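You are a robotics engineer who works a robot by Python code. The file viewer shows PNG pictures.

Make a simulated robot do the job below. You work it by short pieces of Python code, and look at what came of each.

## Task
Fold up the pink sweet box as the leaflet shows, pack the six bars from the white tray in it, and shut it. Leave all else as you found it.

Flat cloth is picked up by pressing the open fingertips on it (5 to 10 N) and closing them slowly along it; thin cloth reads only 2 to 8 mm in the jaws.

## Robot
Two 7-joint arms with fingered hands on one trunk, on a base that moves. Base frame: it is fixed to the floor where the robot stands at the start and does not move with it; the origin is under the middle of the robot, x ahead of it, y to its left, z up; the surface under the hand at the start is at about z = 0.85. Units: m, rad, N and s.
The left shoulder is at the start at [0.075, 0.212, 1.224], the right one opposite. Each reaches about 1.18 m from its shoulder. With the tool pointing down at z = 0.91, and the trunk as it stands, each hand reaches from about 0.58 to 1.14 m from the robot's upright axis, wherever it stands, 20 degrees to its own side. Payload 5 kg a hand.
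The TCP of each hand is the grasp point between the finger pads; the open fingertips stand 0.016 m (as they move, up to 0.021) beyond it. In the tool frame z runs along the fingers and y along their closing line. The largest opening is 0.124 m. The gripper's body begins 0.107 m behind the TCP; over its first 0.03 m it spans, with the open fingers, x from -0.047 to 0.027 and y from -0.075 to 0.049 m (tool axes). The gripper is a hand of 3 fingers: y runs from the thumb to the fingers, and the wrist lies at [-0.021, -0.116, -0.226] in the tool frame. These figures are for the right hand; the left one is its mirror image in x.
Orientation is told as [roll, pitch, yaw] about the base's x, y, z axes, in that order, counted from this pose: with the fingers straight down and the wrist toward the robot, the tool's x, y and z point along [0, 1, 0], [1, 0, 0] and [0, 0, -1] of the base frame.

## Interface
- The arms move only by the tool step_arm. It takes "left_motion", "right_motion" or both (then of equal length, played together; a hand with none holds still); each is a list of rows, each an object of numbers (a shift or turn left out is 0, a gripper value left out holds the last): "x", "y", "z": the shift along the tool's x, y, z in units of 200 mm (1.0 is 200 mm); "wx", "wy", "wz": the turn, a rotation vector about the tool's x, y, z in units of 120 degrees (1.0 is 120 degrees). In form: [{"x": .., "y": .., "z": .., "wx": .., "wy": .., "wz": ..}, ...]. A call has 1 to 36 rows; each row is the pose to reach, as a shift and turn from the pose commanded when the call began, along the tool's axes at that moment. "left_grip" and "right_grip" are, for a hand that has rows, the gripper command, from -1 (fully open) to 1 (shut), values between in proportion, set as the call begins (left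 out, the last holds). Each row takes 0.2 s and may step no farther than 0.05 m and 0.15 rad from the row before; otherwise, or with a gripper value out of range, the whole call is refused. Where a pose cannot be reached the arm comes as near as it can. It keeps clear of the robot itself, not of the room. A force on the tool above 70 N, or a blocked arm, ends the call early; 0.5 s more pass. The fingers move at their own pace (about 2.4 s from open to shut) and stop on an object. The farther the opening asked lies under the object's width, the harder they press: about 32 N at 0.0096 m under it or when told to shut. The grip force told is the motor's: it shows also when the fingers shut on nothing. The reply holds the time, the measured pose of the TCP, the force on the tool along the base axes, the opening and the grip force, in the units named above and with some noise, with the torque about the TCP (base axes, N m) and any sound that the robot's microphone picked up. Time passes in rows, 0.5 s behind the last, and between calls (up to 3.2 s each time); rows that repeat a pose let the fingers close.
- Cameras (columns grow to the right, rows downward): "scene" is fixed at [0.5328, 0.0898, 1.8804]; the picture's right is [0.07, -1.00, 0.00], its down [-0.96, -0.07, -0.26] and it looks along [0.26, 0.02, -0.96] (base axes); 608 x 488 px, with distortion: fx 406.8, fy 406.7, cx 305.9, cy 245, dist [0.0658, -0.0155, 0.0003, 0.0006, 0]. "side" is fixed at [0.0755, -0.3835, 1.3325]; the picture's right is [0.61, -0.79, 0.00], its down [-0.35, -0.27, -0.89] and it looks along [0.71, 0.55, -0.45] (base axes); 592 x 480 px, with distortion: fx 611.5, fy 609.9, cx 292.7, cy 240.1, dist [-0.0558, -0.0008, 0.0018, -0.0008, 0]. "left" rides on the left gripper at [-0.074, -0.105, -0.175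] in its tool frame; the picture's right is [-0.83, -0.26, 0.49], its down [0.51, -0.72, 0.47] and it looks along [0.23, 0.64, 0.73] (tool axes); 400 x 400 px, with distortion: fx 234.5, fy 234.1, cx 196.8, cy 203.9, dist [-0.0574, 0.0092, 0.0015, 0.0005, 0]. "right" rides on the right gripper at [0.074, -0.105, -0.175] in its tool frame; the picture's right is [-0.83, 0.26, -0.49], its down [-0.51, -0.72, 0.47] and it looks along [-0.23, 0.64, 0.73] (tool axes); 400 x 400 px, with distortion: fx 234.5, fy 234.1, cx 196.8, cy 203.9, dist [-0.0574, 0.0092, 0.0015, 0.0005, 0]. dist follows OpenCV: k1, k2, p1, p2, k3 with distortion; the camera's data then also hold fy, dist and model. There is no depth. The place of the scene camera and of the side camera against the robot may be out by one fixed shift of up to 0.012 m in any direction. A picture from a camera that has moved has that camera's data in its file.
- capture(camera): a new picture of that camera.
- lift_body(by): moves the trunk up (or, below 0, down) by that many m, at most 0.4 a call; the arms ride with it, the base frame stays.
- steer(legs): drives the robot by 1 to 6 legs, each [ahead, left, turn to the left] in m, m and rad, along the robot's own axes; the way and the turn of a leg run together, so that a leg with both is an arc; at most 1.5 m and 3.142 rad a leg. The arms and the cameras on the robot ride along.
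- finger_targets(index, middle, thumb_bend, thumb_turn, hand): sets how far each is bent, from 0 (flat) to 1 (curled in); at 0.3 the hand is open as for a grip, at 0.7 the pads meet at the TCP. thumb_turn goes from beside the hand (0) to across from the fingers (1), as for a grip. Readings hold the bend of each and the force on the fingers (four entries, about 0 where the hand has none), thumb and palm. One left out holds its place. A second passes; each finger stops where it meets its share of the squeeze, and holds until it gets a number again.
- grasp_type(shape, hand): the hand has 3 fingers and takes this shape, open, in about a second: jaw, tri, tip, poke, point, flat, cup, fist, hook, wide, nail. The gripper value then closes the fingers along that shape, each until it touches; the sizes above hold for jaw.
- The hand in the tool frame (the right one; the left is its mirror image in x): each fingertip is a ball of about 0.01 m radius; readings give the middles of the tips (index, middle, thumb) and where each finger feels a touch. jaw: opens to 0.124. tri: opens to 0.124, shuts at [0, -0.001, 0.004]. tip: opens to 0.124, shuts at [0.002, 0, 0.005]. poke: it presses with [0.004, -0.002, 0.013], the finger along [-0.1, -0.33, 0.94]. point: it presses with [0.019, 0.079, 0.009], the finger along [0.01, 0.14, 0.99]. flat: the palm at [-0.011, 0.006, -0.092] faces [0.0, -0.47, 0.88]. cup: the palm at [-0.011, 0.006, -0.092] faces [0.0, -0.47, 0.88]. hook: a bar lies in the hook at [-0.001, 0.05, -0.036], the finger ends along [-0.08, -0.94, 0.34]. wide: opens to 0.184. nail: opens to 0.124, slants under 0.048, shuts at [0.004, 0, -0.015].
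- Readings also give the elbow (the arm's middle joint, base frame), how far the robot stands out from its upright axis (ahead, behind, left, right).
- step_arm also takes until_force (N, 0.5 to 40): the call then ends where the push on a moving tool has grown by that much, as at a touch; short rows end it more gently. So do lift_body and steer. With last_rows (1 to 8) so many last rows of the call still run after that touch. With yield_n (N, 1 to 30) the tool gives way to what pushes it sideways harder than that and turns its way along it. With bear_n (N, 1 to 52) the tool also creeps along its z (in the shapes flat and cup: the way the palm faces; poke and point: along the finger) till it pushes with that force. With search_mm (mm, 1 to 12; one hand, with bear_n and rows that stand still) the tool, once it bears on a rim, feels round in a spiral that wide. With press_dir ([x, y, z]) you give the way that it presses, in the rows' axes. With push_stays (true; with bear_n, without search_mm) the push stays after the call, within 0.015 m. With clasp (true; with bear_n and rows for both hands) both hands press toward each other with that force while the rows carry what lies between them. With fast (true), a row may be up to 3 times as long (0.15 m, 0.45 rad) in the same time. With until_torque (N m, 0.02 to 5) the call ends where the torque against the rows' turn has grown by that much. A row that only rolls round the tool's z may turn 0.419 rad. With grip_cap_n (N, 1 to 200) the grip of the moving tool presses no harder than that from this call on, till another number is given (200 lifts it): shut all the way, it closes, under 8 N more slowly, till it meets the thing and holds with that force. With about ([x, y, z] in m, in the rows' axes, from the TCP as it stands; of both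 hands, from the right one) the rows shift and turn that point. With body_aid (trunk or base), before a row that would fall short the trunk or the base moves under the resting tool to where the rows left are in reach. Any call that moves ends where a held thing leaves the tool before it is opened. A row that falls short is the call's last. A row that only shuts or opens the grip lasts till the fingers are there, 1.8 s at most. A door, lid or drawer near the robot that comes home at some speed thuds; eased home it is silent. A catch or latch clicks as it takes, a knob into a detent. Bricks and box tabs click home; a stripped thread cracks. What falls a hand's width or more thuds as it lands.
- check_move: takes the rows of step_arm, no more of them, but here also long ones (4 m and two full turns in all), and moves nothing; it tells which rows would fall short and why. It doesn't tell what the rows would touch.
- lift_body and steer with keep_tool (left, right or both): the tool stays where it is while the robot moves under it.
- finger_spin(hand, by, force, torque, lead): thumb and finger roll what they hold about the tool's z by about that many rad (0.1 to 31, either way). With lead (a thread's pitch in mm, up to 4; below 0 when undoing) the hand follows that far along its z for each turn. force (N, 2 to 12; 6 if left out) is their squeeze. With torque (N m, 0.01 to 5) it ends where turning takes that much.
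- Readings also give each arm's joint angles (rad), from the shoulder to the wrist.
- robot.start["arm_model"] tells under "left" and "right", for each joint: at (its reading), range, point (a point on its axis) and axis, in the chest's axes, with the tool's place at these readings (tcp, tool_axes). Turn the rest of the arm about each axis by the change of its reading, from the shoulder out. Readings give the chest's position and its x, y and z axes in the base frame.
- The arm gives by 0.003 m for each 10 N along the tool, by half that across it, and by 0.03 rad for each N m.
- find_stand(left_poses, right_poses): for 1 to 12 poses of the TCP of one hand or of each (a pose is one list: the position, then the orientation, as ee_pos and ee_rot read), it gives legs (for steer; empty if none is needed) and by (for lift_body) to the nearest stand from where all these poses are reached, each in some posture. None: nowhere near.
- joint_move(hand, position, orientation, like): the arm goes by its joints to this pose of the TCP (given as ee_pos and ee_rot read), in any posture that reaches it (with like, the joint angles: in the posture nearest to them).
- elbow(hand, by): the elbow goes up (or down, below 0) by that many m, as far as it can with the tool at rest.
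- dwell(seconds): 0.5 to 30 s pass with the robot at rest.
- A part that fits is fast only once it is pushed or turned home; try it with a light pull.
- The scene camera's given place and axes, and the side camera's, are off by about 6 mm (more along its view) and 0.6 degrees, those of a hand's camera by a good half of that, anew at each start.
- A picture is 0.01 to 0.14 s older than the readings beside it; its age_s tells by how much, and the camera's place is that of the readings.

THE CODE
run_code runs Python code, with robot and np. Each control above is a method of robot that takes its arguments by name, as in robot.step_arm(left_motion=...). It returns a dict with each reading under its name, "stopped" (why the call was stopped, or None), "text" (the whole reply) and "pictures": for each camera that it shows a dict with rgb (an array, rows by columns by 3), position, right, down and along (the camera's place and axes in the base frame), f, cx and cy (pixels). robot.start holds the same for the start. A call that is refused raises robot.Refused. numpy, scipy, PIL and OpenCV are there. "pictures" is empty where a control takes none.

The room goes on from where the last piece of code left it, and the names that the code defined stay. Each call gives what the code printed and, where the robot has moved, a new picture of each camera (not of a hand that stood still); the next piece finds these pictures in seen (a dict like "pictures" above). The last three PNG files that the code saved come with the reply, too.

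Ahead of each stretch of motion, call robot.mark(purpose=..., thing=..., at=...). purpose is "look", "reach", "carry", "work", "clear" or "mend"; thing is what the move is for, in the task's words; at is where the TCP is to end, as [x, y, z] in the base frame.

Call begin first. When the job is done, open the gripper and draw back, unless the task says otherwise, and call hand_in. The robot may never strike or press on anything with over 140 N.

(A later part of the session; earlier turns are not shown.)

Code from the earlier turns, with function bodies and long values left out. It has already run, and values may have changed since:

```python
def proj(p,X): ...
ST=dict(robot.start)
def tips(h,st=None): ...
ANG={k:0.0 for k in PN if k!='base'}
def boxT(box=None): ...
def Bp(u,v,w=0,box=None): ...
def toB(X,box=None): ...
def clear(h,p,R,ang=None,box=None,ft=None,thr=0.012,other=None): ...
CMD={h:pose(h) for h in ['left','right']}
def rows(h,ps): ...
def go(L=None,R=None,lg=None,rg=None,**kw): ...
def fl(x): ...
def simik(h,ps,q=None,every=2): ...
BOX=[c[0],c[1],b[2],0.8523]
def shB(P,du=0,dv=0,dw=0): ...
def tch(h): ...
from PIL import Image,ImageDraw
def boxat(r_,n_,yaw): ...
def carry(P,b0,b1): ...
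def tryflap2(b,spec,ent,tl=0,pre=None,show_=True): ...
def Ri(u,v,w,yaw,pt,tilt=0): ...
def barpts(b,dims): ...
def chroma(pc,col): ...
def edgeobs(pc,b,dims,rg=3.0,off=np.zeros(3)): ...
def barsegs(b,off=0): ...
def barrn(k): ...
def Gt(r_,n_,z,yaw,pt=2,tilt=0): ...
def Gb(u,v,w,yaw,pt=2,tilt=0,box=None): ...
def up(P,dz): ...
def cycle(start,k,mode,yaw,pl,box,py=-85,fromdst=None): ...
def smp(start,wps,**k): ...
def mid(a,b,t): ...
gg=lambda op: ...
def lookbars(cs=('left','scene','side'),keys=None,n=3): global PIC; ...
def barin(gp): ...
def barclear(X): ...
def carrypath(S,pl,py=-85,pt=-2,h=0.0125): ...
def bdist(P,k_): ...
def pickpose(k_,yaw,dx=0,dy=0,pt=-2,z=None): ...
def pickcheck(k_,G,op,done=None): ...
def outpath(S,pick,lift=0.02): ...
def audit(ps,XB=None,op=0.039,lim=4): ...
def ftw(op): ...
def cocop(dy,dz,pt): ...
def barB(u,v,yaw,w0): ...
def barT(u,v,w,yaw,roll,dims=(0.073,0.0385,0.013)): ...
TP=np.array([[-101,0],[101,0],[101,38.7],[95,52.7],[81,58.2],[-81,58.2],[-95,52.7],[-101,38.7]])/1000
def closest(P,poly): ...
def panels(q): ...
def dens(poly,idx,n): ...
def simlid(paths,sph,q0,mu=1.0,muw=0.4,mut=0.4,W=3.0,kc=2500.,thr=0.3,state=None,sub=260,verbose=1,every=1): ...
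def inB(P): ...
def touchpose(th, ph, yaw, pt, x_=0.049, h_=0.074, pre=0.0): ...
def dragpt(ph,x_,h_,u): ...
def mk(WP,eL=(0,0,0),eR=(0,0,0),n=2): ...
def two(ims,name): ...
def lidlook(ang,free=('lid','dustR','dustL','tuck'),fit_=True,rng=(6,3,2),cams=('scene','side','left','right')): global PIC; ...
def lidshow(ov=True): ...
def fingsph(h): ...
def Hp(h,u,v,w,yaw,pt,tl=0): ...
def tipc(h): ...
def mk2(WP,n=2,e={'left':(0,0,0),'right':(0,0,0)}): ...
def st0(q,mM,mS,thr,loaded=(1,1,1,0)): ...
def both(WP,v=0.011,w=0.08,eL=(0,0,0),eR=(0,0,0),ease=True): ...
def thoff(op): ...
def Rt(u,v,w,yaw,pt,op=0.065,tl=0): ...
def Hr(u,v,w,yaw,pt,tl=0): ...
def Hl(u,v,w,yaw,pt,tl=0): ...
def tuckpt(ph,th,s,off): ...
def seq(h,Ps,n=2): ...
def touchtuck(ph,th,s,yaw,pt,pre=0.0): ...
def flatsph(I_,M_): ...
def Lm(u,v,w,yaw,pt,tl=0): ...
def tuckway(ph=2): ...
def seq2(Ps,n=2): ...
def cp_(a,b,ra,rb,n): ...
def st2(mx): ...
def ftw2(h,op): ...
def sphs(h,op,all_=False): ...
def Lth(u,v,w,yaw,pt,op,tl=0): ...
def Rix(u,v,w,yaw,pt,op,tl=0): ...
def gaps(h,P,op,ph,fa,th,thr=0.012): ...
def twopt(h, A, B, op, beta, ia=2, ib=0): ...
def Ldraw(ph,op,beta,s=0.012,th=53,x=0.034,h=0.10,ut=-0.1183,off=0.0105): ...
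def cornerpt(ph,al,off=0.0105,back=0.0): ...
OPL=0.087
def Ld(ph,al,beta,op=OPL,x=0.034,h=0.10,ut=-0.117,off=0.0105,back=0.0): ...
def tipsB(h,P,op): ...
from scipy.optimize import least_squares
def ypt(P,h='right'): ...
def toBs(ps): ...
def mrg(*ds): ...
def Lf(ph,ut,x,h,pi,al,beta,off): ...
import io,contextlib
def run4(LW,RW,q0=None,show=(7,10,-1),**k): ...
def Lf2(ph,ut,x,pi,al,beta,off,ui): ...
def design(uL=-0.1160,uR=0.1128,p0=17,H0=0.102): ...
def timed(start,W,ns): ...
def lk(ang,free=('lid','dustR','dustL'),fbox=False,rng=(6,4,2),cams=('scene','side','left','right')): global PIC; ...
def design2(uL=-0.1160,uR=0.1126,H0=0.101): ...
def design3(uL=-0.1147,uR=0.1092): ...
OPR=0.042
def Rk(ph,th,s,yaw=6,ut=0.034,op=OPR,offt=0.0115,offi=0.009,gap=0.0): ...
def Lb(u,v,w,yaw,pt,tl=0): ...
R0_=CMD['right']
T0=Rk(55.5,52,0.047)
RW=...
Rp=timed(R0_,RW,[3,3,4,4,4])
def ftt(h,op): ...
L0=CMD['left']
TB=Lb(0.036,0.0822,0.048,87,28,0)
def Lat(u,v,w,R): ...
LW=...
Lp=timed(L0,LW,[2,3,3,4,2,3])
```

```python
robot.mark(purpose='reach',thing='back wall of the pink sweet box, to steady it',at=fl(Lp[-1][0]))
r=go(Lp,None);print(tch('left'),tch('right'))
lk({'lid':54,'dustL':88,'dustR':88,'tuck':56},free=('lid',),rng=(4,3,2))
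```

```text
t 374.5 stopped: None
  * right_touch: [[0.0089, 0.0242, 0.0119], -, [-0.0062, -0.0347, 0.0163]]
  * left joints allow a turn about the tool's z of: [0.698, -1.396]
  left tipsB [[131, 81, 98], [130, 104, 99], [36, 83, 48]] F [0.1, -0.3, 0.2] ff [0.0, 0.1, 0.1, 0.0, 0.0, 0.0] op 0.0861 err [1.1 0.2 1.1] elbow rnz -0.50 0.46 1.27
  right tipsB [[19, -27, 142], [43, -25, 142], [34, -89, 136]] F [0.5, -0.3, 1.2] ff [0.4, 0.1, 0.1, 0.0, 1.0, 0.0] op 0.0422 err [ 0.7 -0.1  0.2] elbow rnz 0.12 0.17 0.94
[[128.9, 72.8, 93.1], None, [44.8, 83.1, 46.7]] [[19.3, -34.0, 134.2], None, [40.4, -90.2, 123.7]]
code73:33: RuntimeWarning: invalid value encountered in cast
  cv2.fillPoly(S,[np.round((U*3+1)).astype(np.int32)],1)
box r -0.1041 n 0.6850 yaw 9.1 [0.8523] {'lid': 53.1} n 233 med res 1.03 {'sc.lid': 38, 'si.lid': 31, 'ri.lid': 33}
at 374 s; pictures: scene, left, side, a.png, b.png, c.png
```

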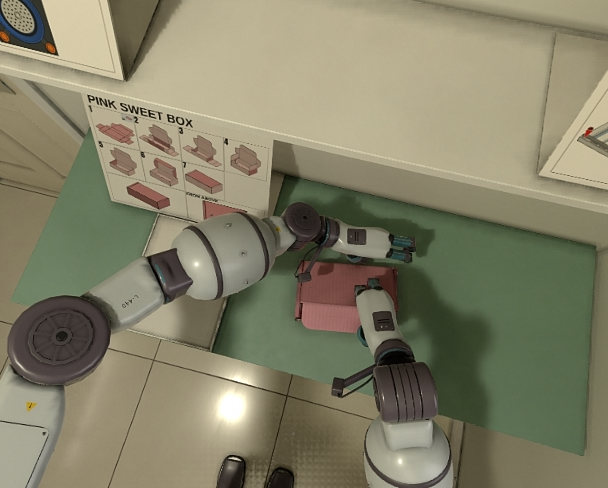

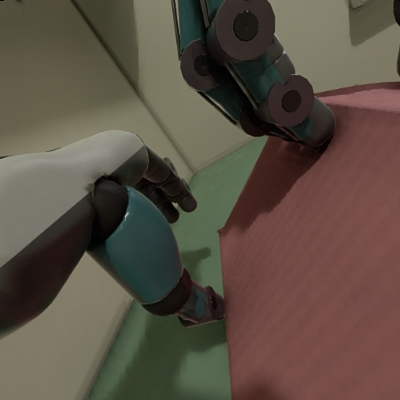

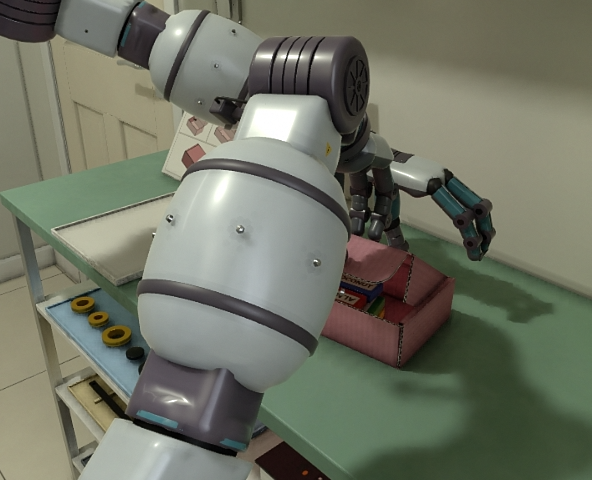

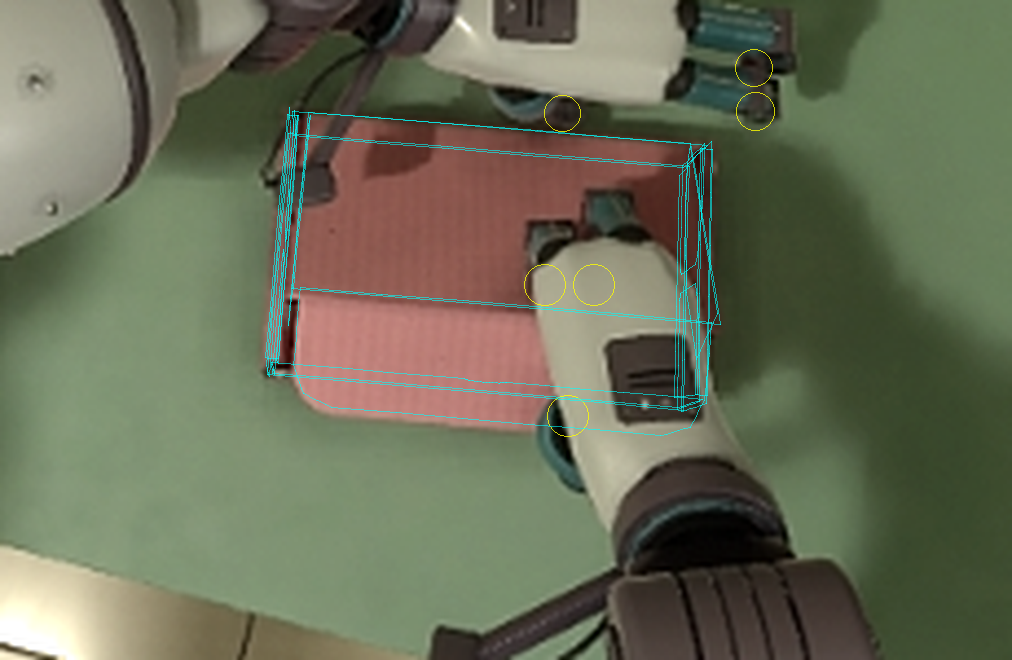

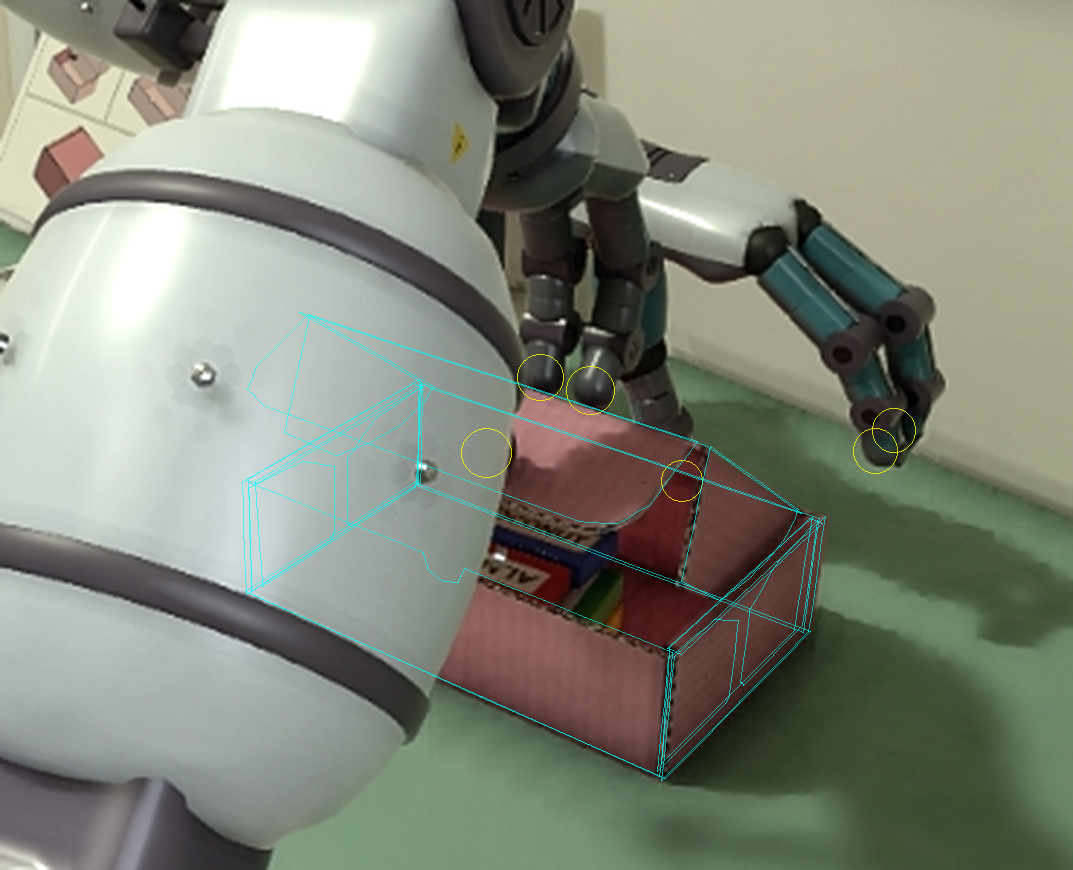

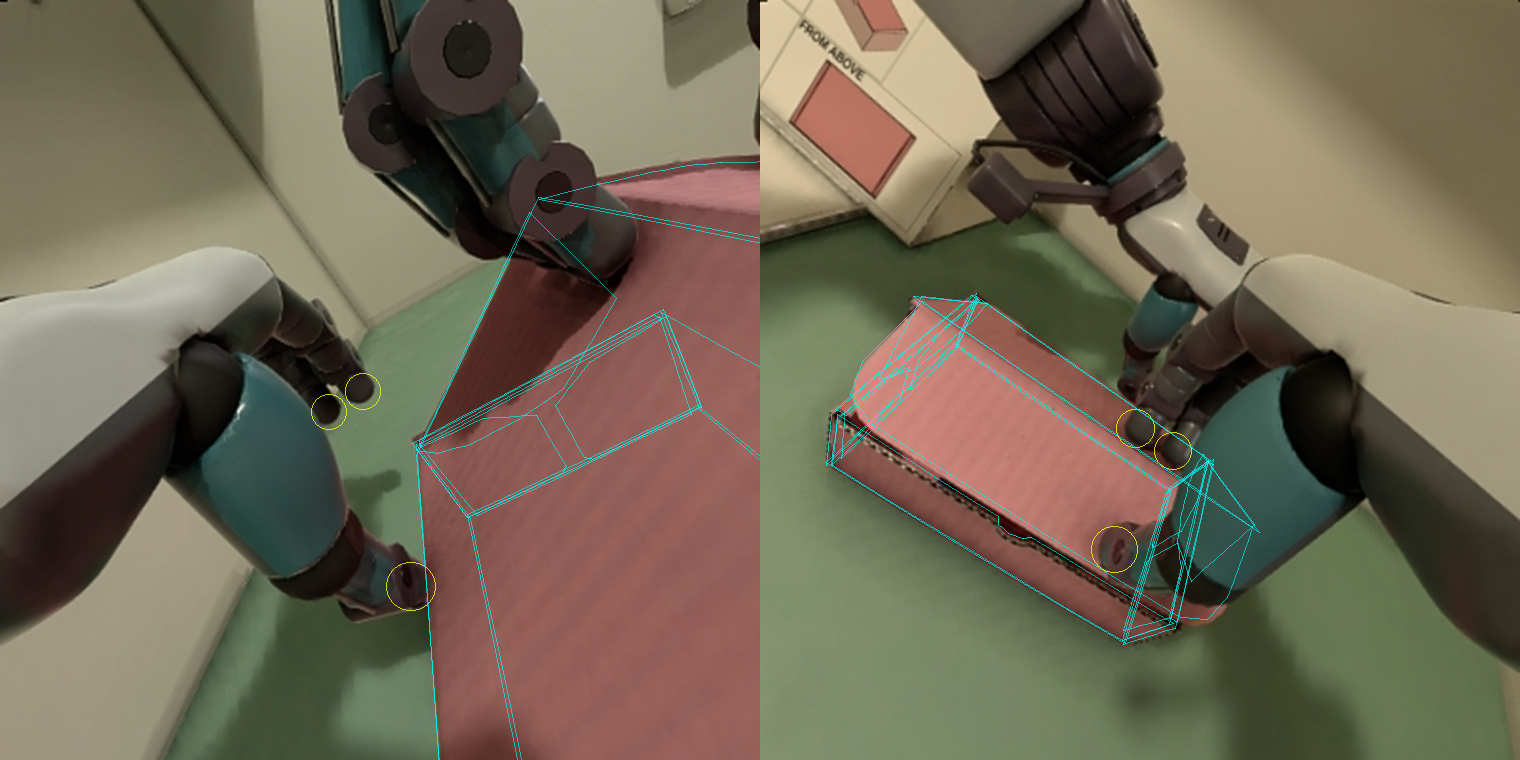

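```python
KD=[(55.5,58,0.0435),(56,70,0.0425),(56.5,83,0.0415),(57,96,0.0405),(58,109,0.0395),(63,109,0.038),(67,108,0.036),(70,106,0.033)]
RD=[Rk(*k,offt=0.012,offi=0.0085) for k in KD]
for k,P in zip(KD,RD): print(k,np.round(tipsB('right',P,OPR)*1000).astype(int).tolist(),ypt(P),gaps('right',P,OPR,k[0],88,k[1],0.004))
SR=sphs('right',OPR)[1].copy();SR[[10,21],3]=0.008;SLb=sphs('left',OPL)[1][-1:].copy();SLb[:,3]=0.0101
def run5(RD,show=None,q0=None,**k):
    b=io.StringIO();Rs=seq2([CMD['right']]+RD,2)
    with contextlib.redirect_stdout(b): out=simlid4({'left':[inB(CMD['left'])]*len(Rs),'right':Rs},{'left':SLb,'right':SR},np.r_[0,-0.001,0,np.radians([55,87.5,87.5,53])] if q0 is None else q0,W=2.7,state=st2([50,88,88,92]),**k)
    ls=b.getvalue().strip().split('\n')
    for i in show or range(0,len(ls),2): print('   ',ls[i])
for k in[dict(mu=0.3,mut=0.35),dict(mu=0.6,mut=0.4),dict(mu=0.9,mut=0.4,muw=0.6)]:
    print(k);run5(RD,**k)
```

```text
(55.5, 58, 0.0435) [[19, -25, 138], [43, -22, 138], [34, -87, 134]] [6.  5.9 0. ] {'index-lid': (-2.7, [19, 121]), 'middle-lid': (-1.2, [43, 119]), 'thumb-tk': (-0.9, [34, 44])}
(56, 70, 0.0425) [[19, -23, 136], [43, -21, 136], [34, -84, 124]] [ 6.  12.9  0. ] {'index-lid': (-2.7, [19, 118]), 'middle-lid': (-1.2, [43, 116]), 'thumb-tk': (-0.9, [34, 43])}
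(56.5, 83, 0.0415) [[19, -20, 133], [44, -18, 133], [34, -80, 114]] [ 6.  18.6  0. ] {'index-lid': (-2.7, [19, 113]), 'middle-lid': (-1.2, [44, 111]), 'thumb-tk': (-1.0, [34, 42])}
(57, 96, 0.0405) [[19, -15, 128], [44, -12, 128], [34, -73, 106]] [ 6.  21.7  0. ] {'index-lid': (-2.7, [19, 106]), 'middle-lid': (-1.2, [44, 104]), 'thumb-tk': (-1.0, [34, 40])}
(58, 109, 0.0395) [[19, -8, 122], [44, -5, 122], [34, -66, 99]] [ 6.  22.3  0. ] {'index-lid': (-2.7, [19, 97]), 'middle-lid': (-1.3, [44, 95]), 'thumb-tk': (-1.0, [34, 40])}
(63, 109, 0.038) [[19, -12, 114], [44, -9, 114], [34, -68, 89]] [ 6.  25.1  0. ] {'index-lid': (-2.7, [19, 95]), 'middle-lid': (-1.5, [44, 93]), 'thumb-tk': (-1.0, [34, 38])}
(67, 108, 0.036) [[19, -14, 108], [44, -11, 108], [34, -70, 81]] [ 6.  26.3  0. ] {'index-lid': (-2.7, [19, 95]), 'middle-lid': (-1.6, [44, 92]), 'thumb-tk': (-1.0, [34, 36])}
(70, 106, 0.033) [[19, -15, 103], [44, -13, 103], [34, -72, 77]] [ 6.  25.5  0. ] {'index-lid': (-2.7, [19, 94]), 'middle-lid': (-1.8, [44, 91]), 'thumb-tk': (-0.9, [34, 33]), 'thumb-box': (1.1,)}
{'mu': 0.3, 'mut': 0.35}
    1 box -0.0 -0.9 0.0 lid 55 dL 87 dR 87 tk 54 {'l': ([0.0, 0.0, 0.0], None), 'r': ([-0.0, 0.2, -0.9], ('tk', 32, [34.0, 46.0]))}
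    3 box -0.0 -0.7 0.1 lid 55 dL 87 dR 87 tk 59 {'l': ([0.0, 0.0, 0.0], None), 'r': ([0.0, 1.0, -2.0], ('tk', 32, [34.0, 43.0]))}
    5 box -0.3 0.5 0.4 lid 57 dL 87 dR 87 tk 67 {'l': ([0.0, 0.0, 0.0], None), 'r': ([-0.4, 1.6, -2.0], ('tk', 32, [34.0, 41.0]))}
    7 box -0.4 1.6 0.5 lid 59 dL 87 dR 87 tk 77 {'l': ([0.3, -1.8, 0.0], None), 'r': ([-0.5, 3.6, -2.8], ('tk', 32, [34.0, 39.0]))}
    9 box -0.4 2.3 0.6 lid 59 dL 87 dR 87 tk 88 {'l': ([0.4, -3.6, 0.0], None), 'r': ([-0.4, 5.6, -3.4], ('tk', 32, [34.0, 37.0]))}
    11 box -0.4 2.9 0.6 lid 61 dL 87 dR 87 tk 101 {'l': ([0.5, -5.2, 0.0], None), 'r': ([-0.4, 7.2, -3.6], ('tk', 32, [34.0, 35.0]))}
    13 box -0.4 2.9 0.6 lid 65 dL 87 dR 87 tk 100 {'l': ([0.5, -5.2, 0.0], None), 'r': ([-0.5, 7.2, -3.4], ('tk', 32, [34.0, 35.0]))}
    15 box -0.4 2.7 0.6 lid 68 dL 87 dR 87 tk 101 {'l': ([0.4, -4.7, 0.0], None), 'r': ([-0.1, 5.8, -3.9], ('tk', 32, [34.0, 36.0]))}
    17 box -0.4 2.5 0.6 lid 70 dL 87 dR 87 tk 100 {'l': ([0.3, -4.1, 0.0], None), 'r': ([-0.1, 4.0, -5.2], ('tk', 32, [34.0, 35.0]))}
{'mu': 0.6, 'mut': 0.4}
    1 box -0.0 -0.8 0.1 lid 55 dL 87 dR 87 tk 54 {'l': ([0.0, 0.0, 0.0], None), 'r': ([-0.1, 0.4, -0.9], ('tk', 32, [34.0, 46.0]))}
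    3 box -0.0 -0.6 0.1 lid 55 dL 87 dR 87 tk 59 {'l': ([0.0, 0.0, 0.0], None), 'r': ([-0.1, 1.6, -2.4], ('tk', 32, [34.0, 43.0]))}
    5 box -0.1 0.0 0.3 lid 57 dL 87 dR 87 tk 68 {'l': ([0.0, 0.0, 0.0], None), 'r': ([-0.3, 1.9, -2.4], ('tk', 32, [34.0, 41.0]))}
    7 box -0.4 1.5 0.5 lid 58 dL 87 dR 87 tk 77 {'l': ([0.3, -1.5, 0.0], None), 'r': ([-0.5, 3.6, -2.8], ('tk', 32, [34.0, 39.0]))}
    9 box -0.4 2.1 0.6 lid 59 dL 87 dR 87 tk 89 {'l': ([0.4, -3.3, 0.0], None), 'r': ([-0.5, 5.5, -3.4], ('tk', 32, [34.0, 37.0]))}
    11 box -0.4 2.7 0.6 lid 60 dL 87 dR 87 tk 101 {'l': ([0.5, -4.8, 0.0], None), 'r': ([-0.5, 7.1, -3.6], ('tk', 32, [34.0, 36.0]))}
    13 box -0.4 2.7 0.6 lid 65 dL 87 dR 87 tk 101 {'l': ([0.5, -4.7, 0.0], None), 'r': ([-0.5, 7.1, -3.4], ('tk', 32, [34.0, 35.0]))}
    15 box -0.4 2.5 0.6 lid 68 dL 87 dR 87 tk 101 {'l': ([0.5, -4.3, 0.0], None), 'r': ([-0.5, 5.9, -3.2], ('tk', 32, [34.0, 35.0]))}
    17 box -0.4 2.4 0.6 lid 70 dL 87 dR 87 tk 100 {'l': ([0.4, -3.8, 0.0], None), 'r': ([-0.5, 4.5, -4.6], ('tk', 32, [34.0, 34.0]))}
{'mu': 0.9, 'mut': 0.4, 'muw': 0.6}
    1 box -0.0 -0.8 0.1 lid 55 dL 87 dR 87 tk 54 {'l': ([0.0, 0.0, 0.0], None), 'r': ([-0.1, 0.5, -1.1], ('tk', 32, [34.0, 46.0]))}
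    3 box -0.2 0.2 0.4 lid 55 dL 87 dR 87 tk 58 {'l': ([0.0, 0.0, 0.0], None), 'r': ([-0.3, 2.3, -3.8], ('tk', 32, [34.0, 44.0]))}
    5 box -0.2 0.3 0.4 lid 56 dL 87 dR 87 tk 68 {'l': ([0.0, 0.0, 0.0], None), 'r': ([-0.3, 1.9, -2.7], ('tk', 32, [34.0, 42.0]))}
    7 box -0.3 1.3 0.6 lid 58 dL 87 dR 87 tk 78 {'l': ([0.2, -1.1, 0.0], None), 'r': ([-0.5, 3.3, -3.1], ('tk', 32, [34.0, 40.0]))}
    9 box -0.3 1.9 0.6 lid 59 dL 87 dR 87 tk 89 {'l': ([0.4, -2.8, 0.0], None), 'r': ([-0.5, 5.2, -3.7], ('tk', 32, [34.0, 39.0]))}
    11 box -0.3 2.4 0.7 lid 60 dL 87 dR 87 tk 102 {'l': ([0.5, -4.2, 0.0], None), 'r': ([-0.5, 6.7, -4.1], ('tk', 32, [34.0, 37.0]))}
    13 box -0.3 2.5 0.7 lid 64 dL 87 dR 87 tk 102 {'l': ([0.5, -4.2, 0.0], None), 'r': ([-0.6, 6.7, -3.8], ('tk', 32, [34.0, 37.0]))}
    15 box -0.3 2.4 0.7 lid 68 dL 87 dR 87 tk 101 {'l': ([0.5, -4.0, 0.0], None), 'r': ([-0.5, 6.2, -4.1], ('tk', 32, [34.0, 36.0]))}
    17 box -0.3 2.2 0.6 lid 70 dL 87 dR 87 tk 100 {'l': ([0.4, -3.5, 0.0], None), 'r': ([-0.5, 4.8, -6.0], ('tk', 32, [34.0, 35.0]))}
at 374 s; pictures: none, as the robot has not moved
```

```python
KD=[(55.5,58,0.0440,0.0),(55.5,70,0.0435,0.001),(56,83,0.043,0.002),(56.5,96,0.0425,0.0028),(57,108,0.042,0.0032)]
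RD=[shB(Rk(*k[:3],offt=0.012,offi=0.0085),0,k[3],0) for k in KD]
Rp=timed(CMD['right'],RD,[2,2,2,2,3])
robot.mark(purpose='work',thing='tuck of the pink sweet box lid',at=fl(Rp[-1][0]))
r=go(None,Rp,until_force=14);print(tch('left'),tch('right'),ST['right_fingertips'])
BOX[:]=boxat(-0.1043,0.6875,9.2)
lk({'lid':57,'dustL':88,'dustR':88,'tuck':105},free=('lid',),fbox=True,rng=(4,3,2),cams=('scene','side','right'))
```

```text
t 377.2 stopped: None
  * left_touch: [-, -, [-0.0086, -0.0564, -0.008]]
  * right_touch: [-, -, [-0.0001, -0.0261, 0.009]]
  * right joints allow a turn about the tool's z of: [2.443, -4.538]
  left tipsB [[131, 80, 98], [130, 104, 98], [36, 84, 48]] F [2.1, -0.7, 2.1] ff [0.0, 0.1, 0.1, 0.0, 2.1, 0.1] op 0.0863 err [0.6 0.2 0.7] elbow rnz -0.50 0.46 1.27
  right tipsB [[20, -7, 126], [44, -6, 126], [34, -65, 101]] F [-4.2, -0.7, 4.1] ff [0.0, 0.0, 0.1, 0.0, 4.7, 0.0] op 0.0434 err [-1.3 -0.4  1.5] elbow rnz 0.11 0.09 0.91
[None, None, [29.4, 74.0, 57.9]] [None, None, [33.7, -57.0, 98.6]] [[0.0083, 0.0316, 0.0049], [-0.0156, 0.031, 0.0045], [0.0003, -0.0326, 0.0033]]
box r -0.1063 n 0.6908 yaw 10.3 [0.8523] {'lid': 56.9} n 214 med res 0.65 {'sc.lid': 37, 'si.lid': 30, 'ri.lid': 1}
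at 377 s; pictures: scene, right, side, a.png, b.png, c.png
```

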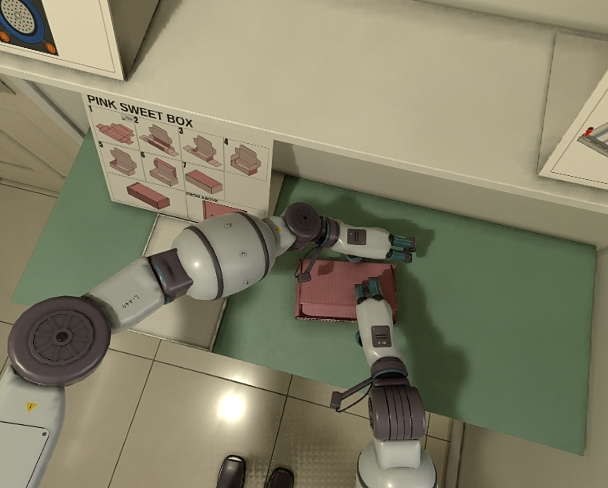

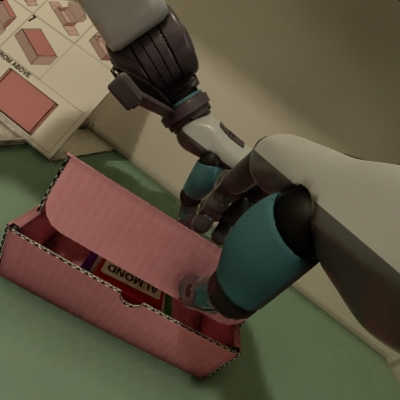

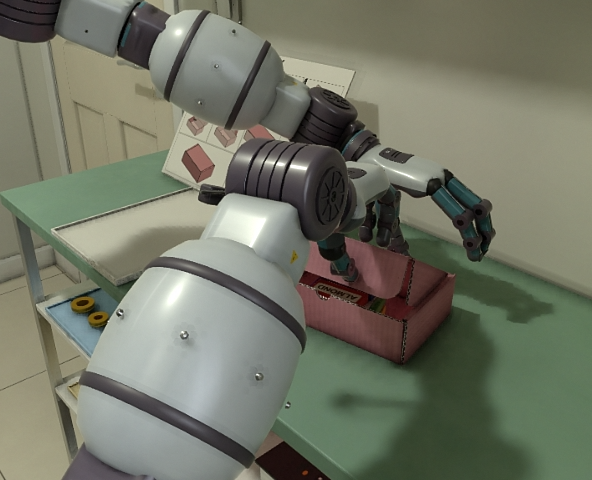

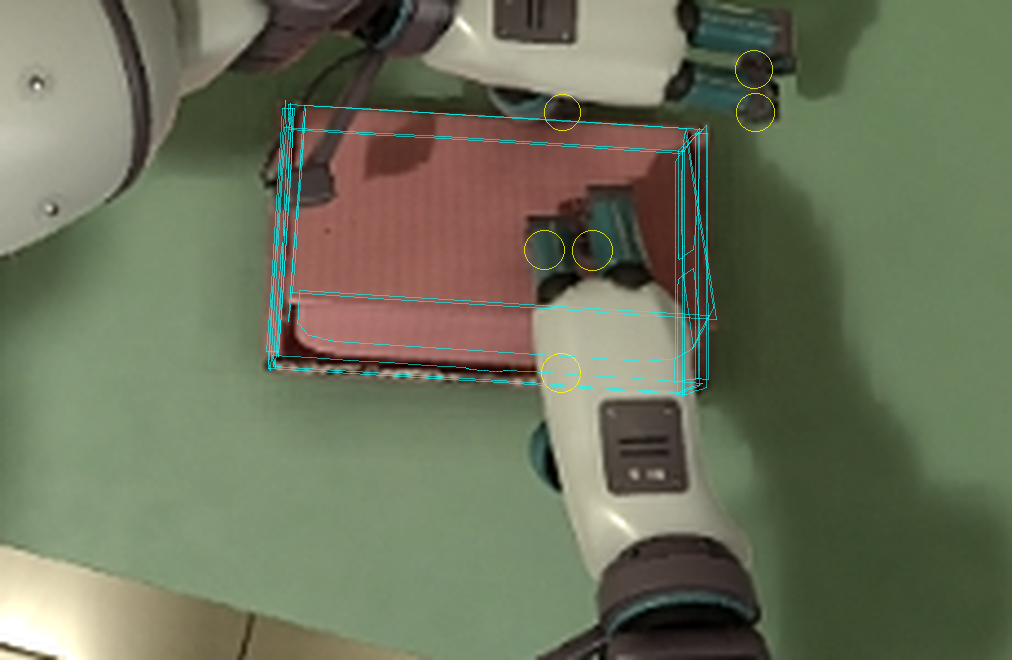

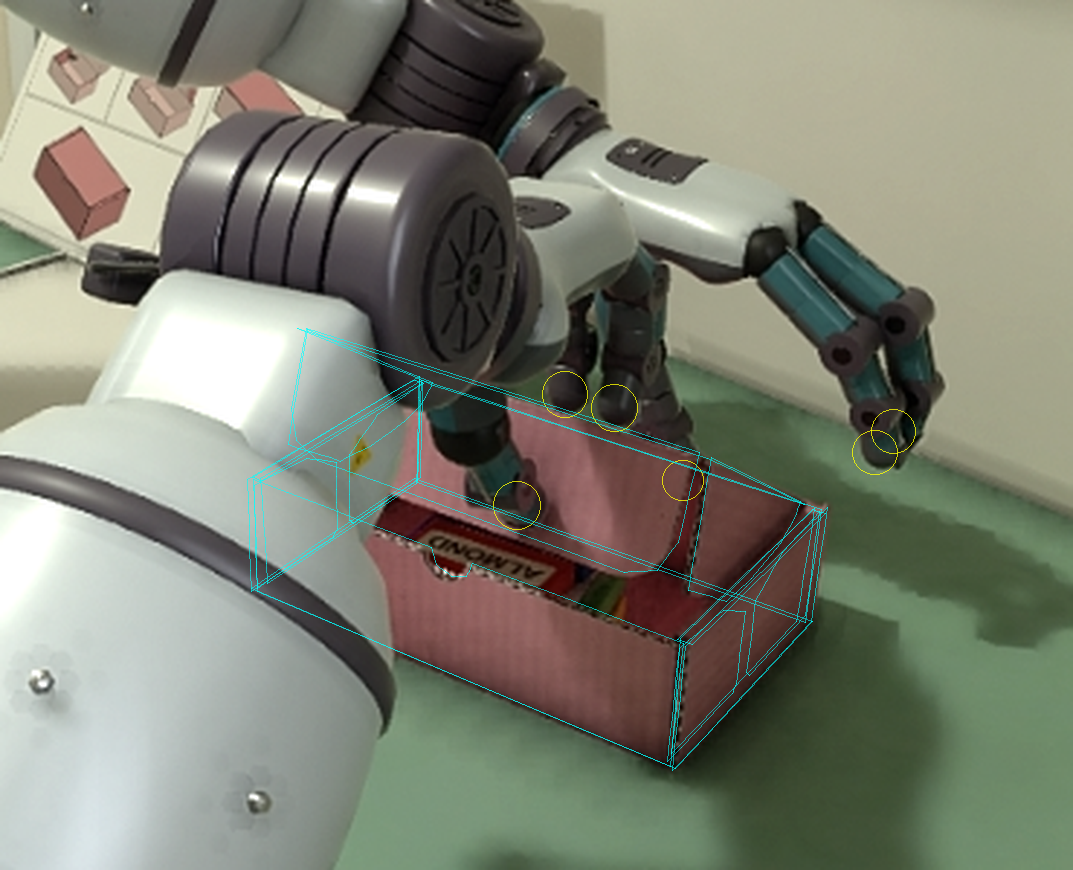

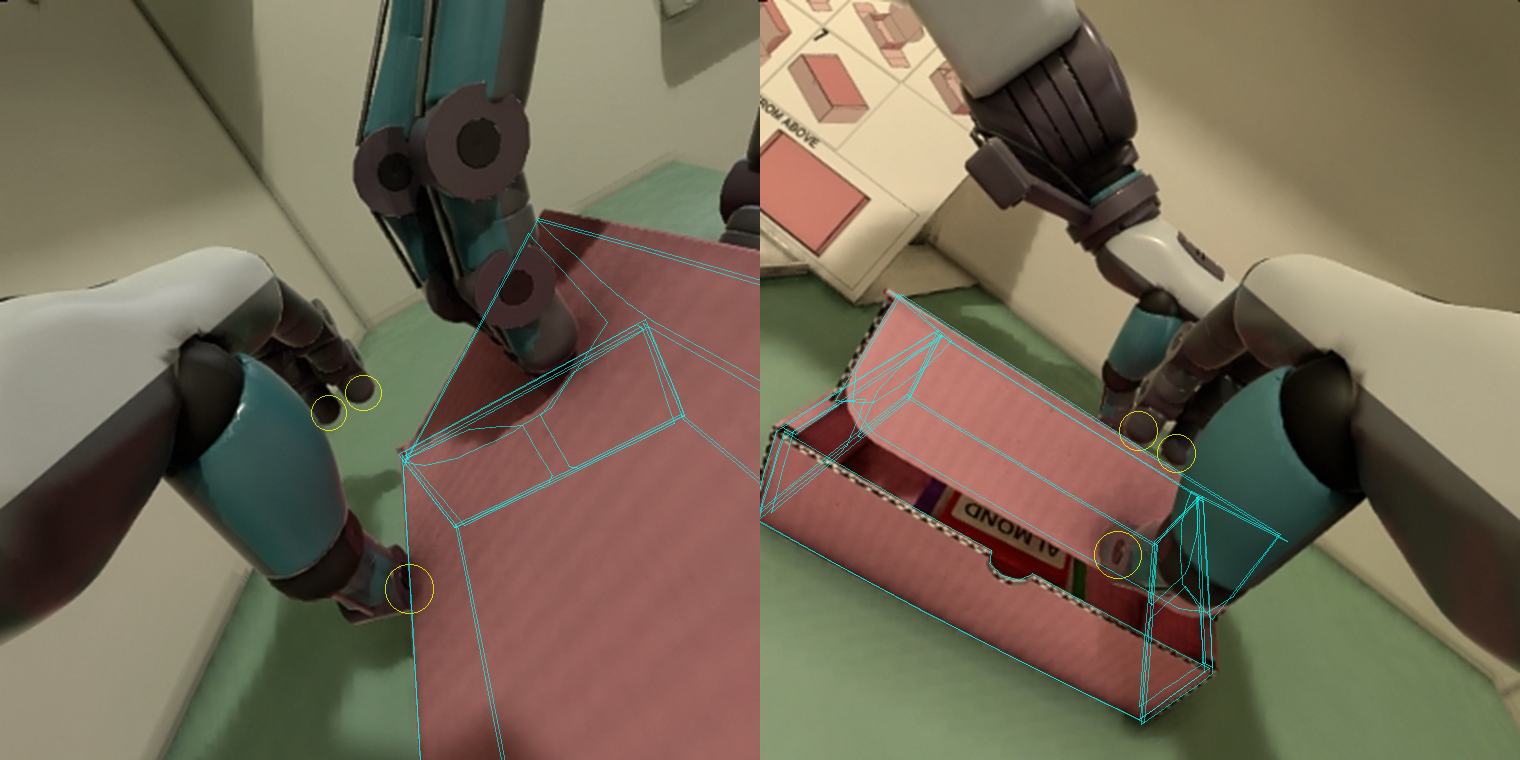

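```python
def tkover(ph,ths,Ls=0.058,crops={'scene':(285,290,405,335),'side':(290,255,420,345),'right':(0,150,260,385)},sc={'scene':11,'side':9,'right':4.2}):
    O,Rb=boxT();out=[]
    for c,bx in crops.items():
        im=Image.fromarray(np.clip(PIC[c]['rgb'].astype(float)*1.3,0,255).astype(np.uint8)).crop(bx);s=sc[c];im=im.resize((int(im.width*s),int(im.height*s)),Image.BICUBIC);d=ImageDraw.Draw(im)
        def ln(X,col):
            U=(proj(PIC[c],O+np.array(X)@Rb.T)+0.5-bx[:2])*s;d.line([tuple(u) for u in U],fill=col,width=1)
        for th,col in zip(ths,('cyan','yellow','lime')):
            pts=[(u,*tuckpt(ph,th,s_*(1 if s_<0.03 else 1)+(Ls-0.0582)*(s_>0.03),0.00115)) for u,s_ in np.vstack([TP,TP[:1]])];ln(pts,col)
        ln([(u,-0.0685,0.0635) for u in np.linspace(-0.109,0.109,9)],'red');ln([(u,-0.0708,0.0635) for u in np.linspace(-0.115,0.115,9)],'red')
        im.save('%s.png'%'abc'[len(out)]);out.append(im)
from PIL import Image,ImageDraw
tkover(56.9,(100,105))
```

```text
at 377 s; pictures: a.png, b.png, c.png
```

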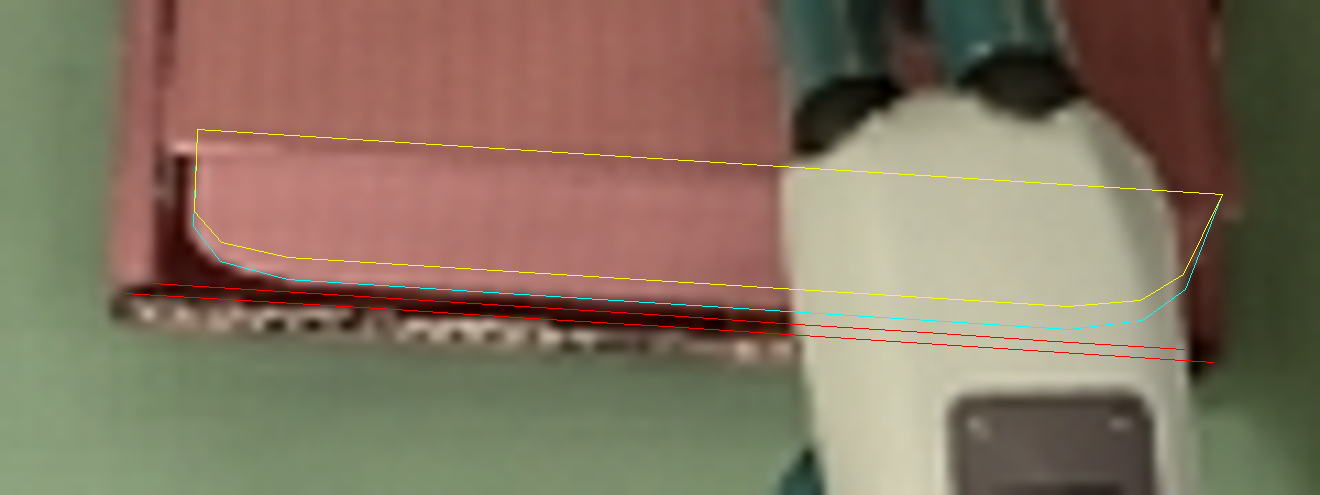

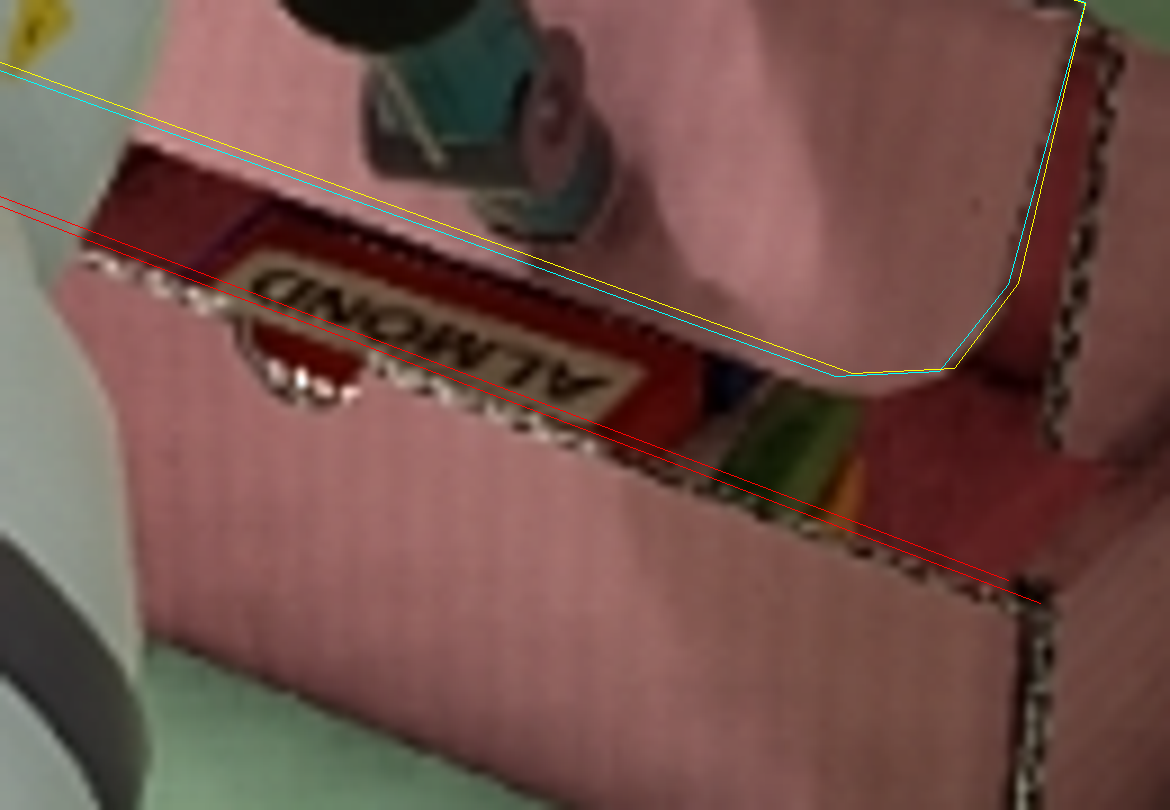

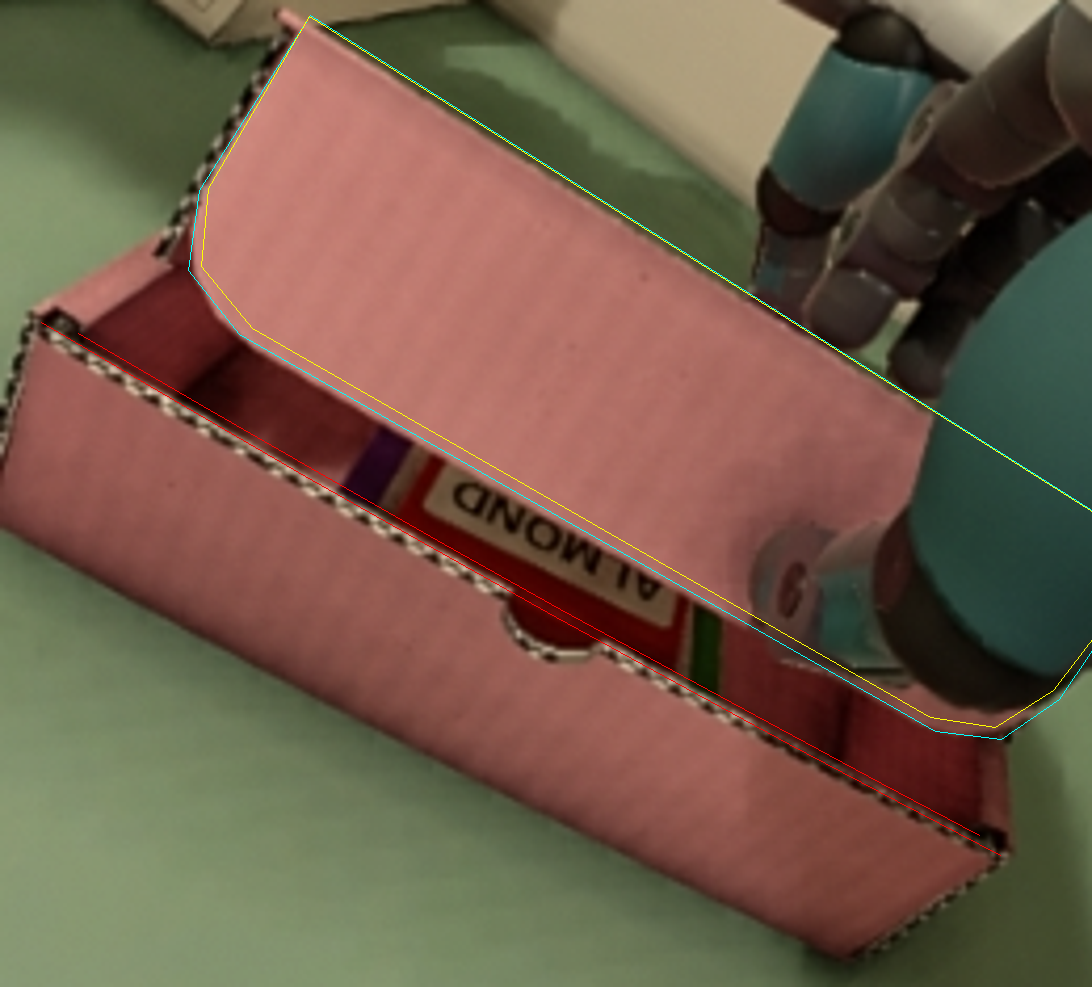

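```python
BOX[:]=boxat(-0.1060,0.6880,10.1);ANG.update(lid=57.3,tuck=104)
tkover(57.3,(103,107))
print('cmd',np.round(tipsB('right',CMD['right'],OPR)*1000,1).tolist(),'meas',np.round(toB(tips('right'))*1000,1).tolist(),ypt(CMD['right']))
th_=tipsB('right',CMD['right'],OPR)[2]
s_=least_squares(lambda x:np.array(tuckpt(57.3,104,x[0],x[1]))-th_[1:],[0.04,0.01]).x;print('s,off',s_)
KE=[(59,107,0.0405),(63,108,0.0375),(66,107,0.0345),(69,106,0.0300)]
RE=[Rk(*k,yaw=5,ut=th_[0],offt=s_[1]-0.0003*i,offi=0.007) for i,k in enumerate(KE)]
for k,P in zip(KE,RE): print(k,np.round(tipsB('right',P,OPR)*1000).astype(int).tolist(),ypt(P),gaps('right',P,OPR,k[0],88,k[1],0.006))
```

```text
cmd [[20.5, -10.1, 124.7], [45.1, -8.0, 124.7], [34.2, -67.4, 99.5]] meas [[21.3, -11.0, 126.3], [45.2, -9.7, 126.4], [34.3, -69.2, 101.0]] [ 5. 25.  0.]
s,off [0.0422 0.0098]
(59, 107, 0.0405) [[20, -7, 117], [45, -5, 117], [34, -66, 96]] [ 5.  21.3  0. ] {'index-lid': (-4.2, [20, 94]), 'middle-lid': (-3.1, [45, 92]), 'thumb-tk': (-3.2, [34, 40])}
(63, 108, 0.0375) [[20, -8, 110], [45, -6, 110], [34, -67, 89]] [ 5.  21.1  0. ] {'index-lid': (-4.2, [20, 90]), 'middle-lid': (-3.2, [45, 89]), 'thumb-tk': (-3.5, [34, 37])}
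(66, 107, 0.0345) [[20, -9, 106], [45, -6, 106], [34, -68, 85]] [ 5.  20.4  0. ] {'index-lid': (-4.2, [20, 89]), 'middle-lid': (-3.3, [45, 87]), 'thumb-tk': (-3.8, [34, 35])}
(69, 106, 0.03) [[20, -9, 101], [45, -7, 101], [34, -69, 83]] [ 5.  18.2  0. ] {'index-lid': (-4.2, [20, 87]), 'middle-lid': (-3.4, [45, 85]), 'thumb-tk': (-4.1, [34, 30])}
at 377 s; pictures: a.png, b.png, c.png
```

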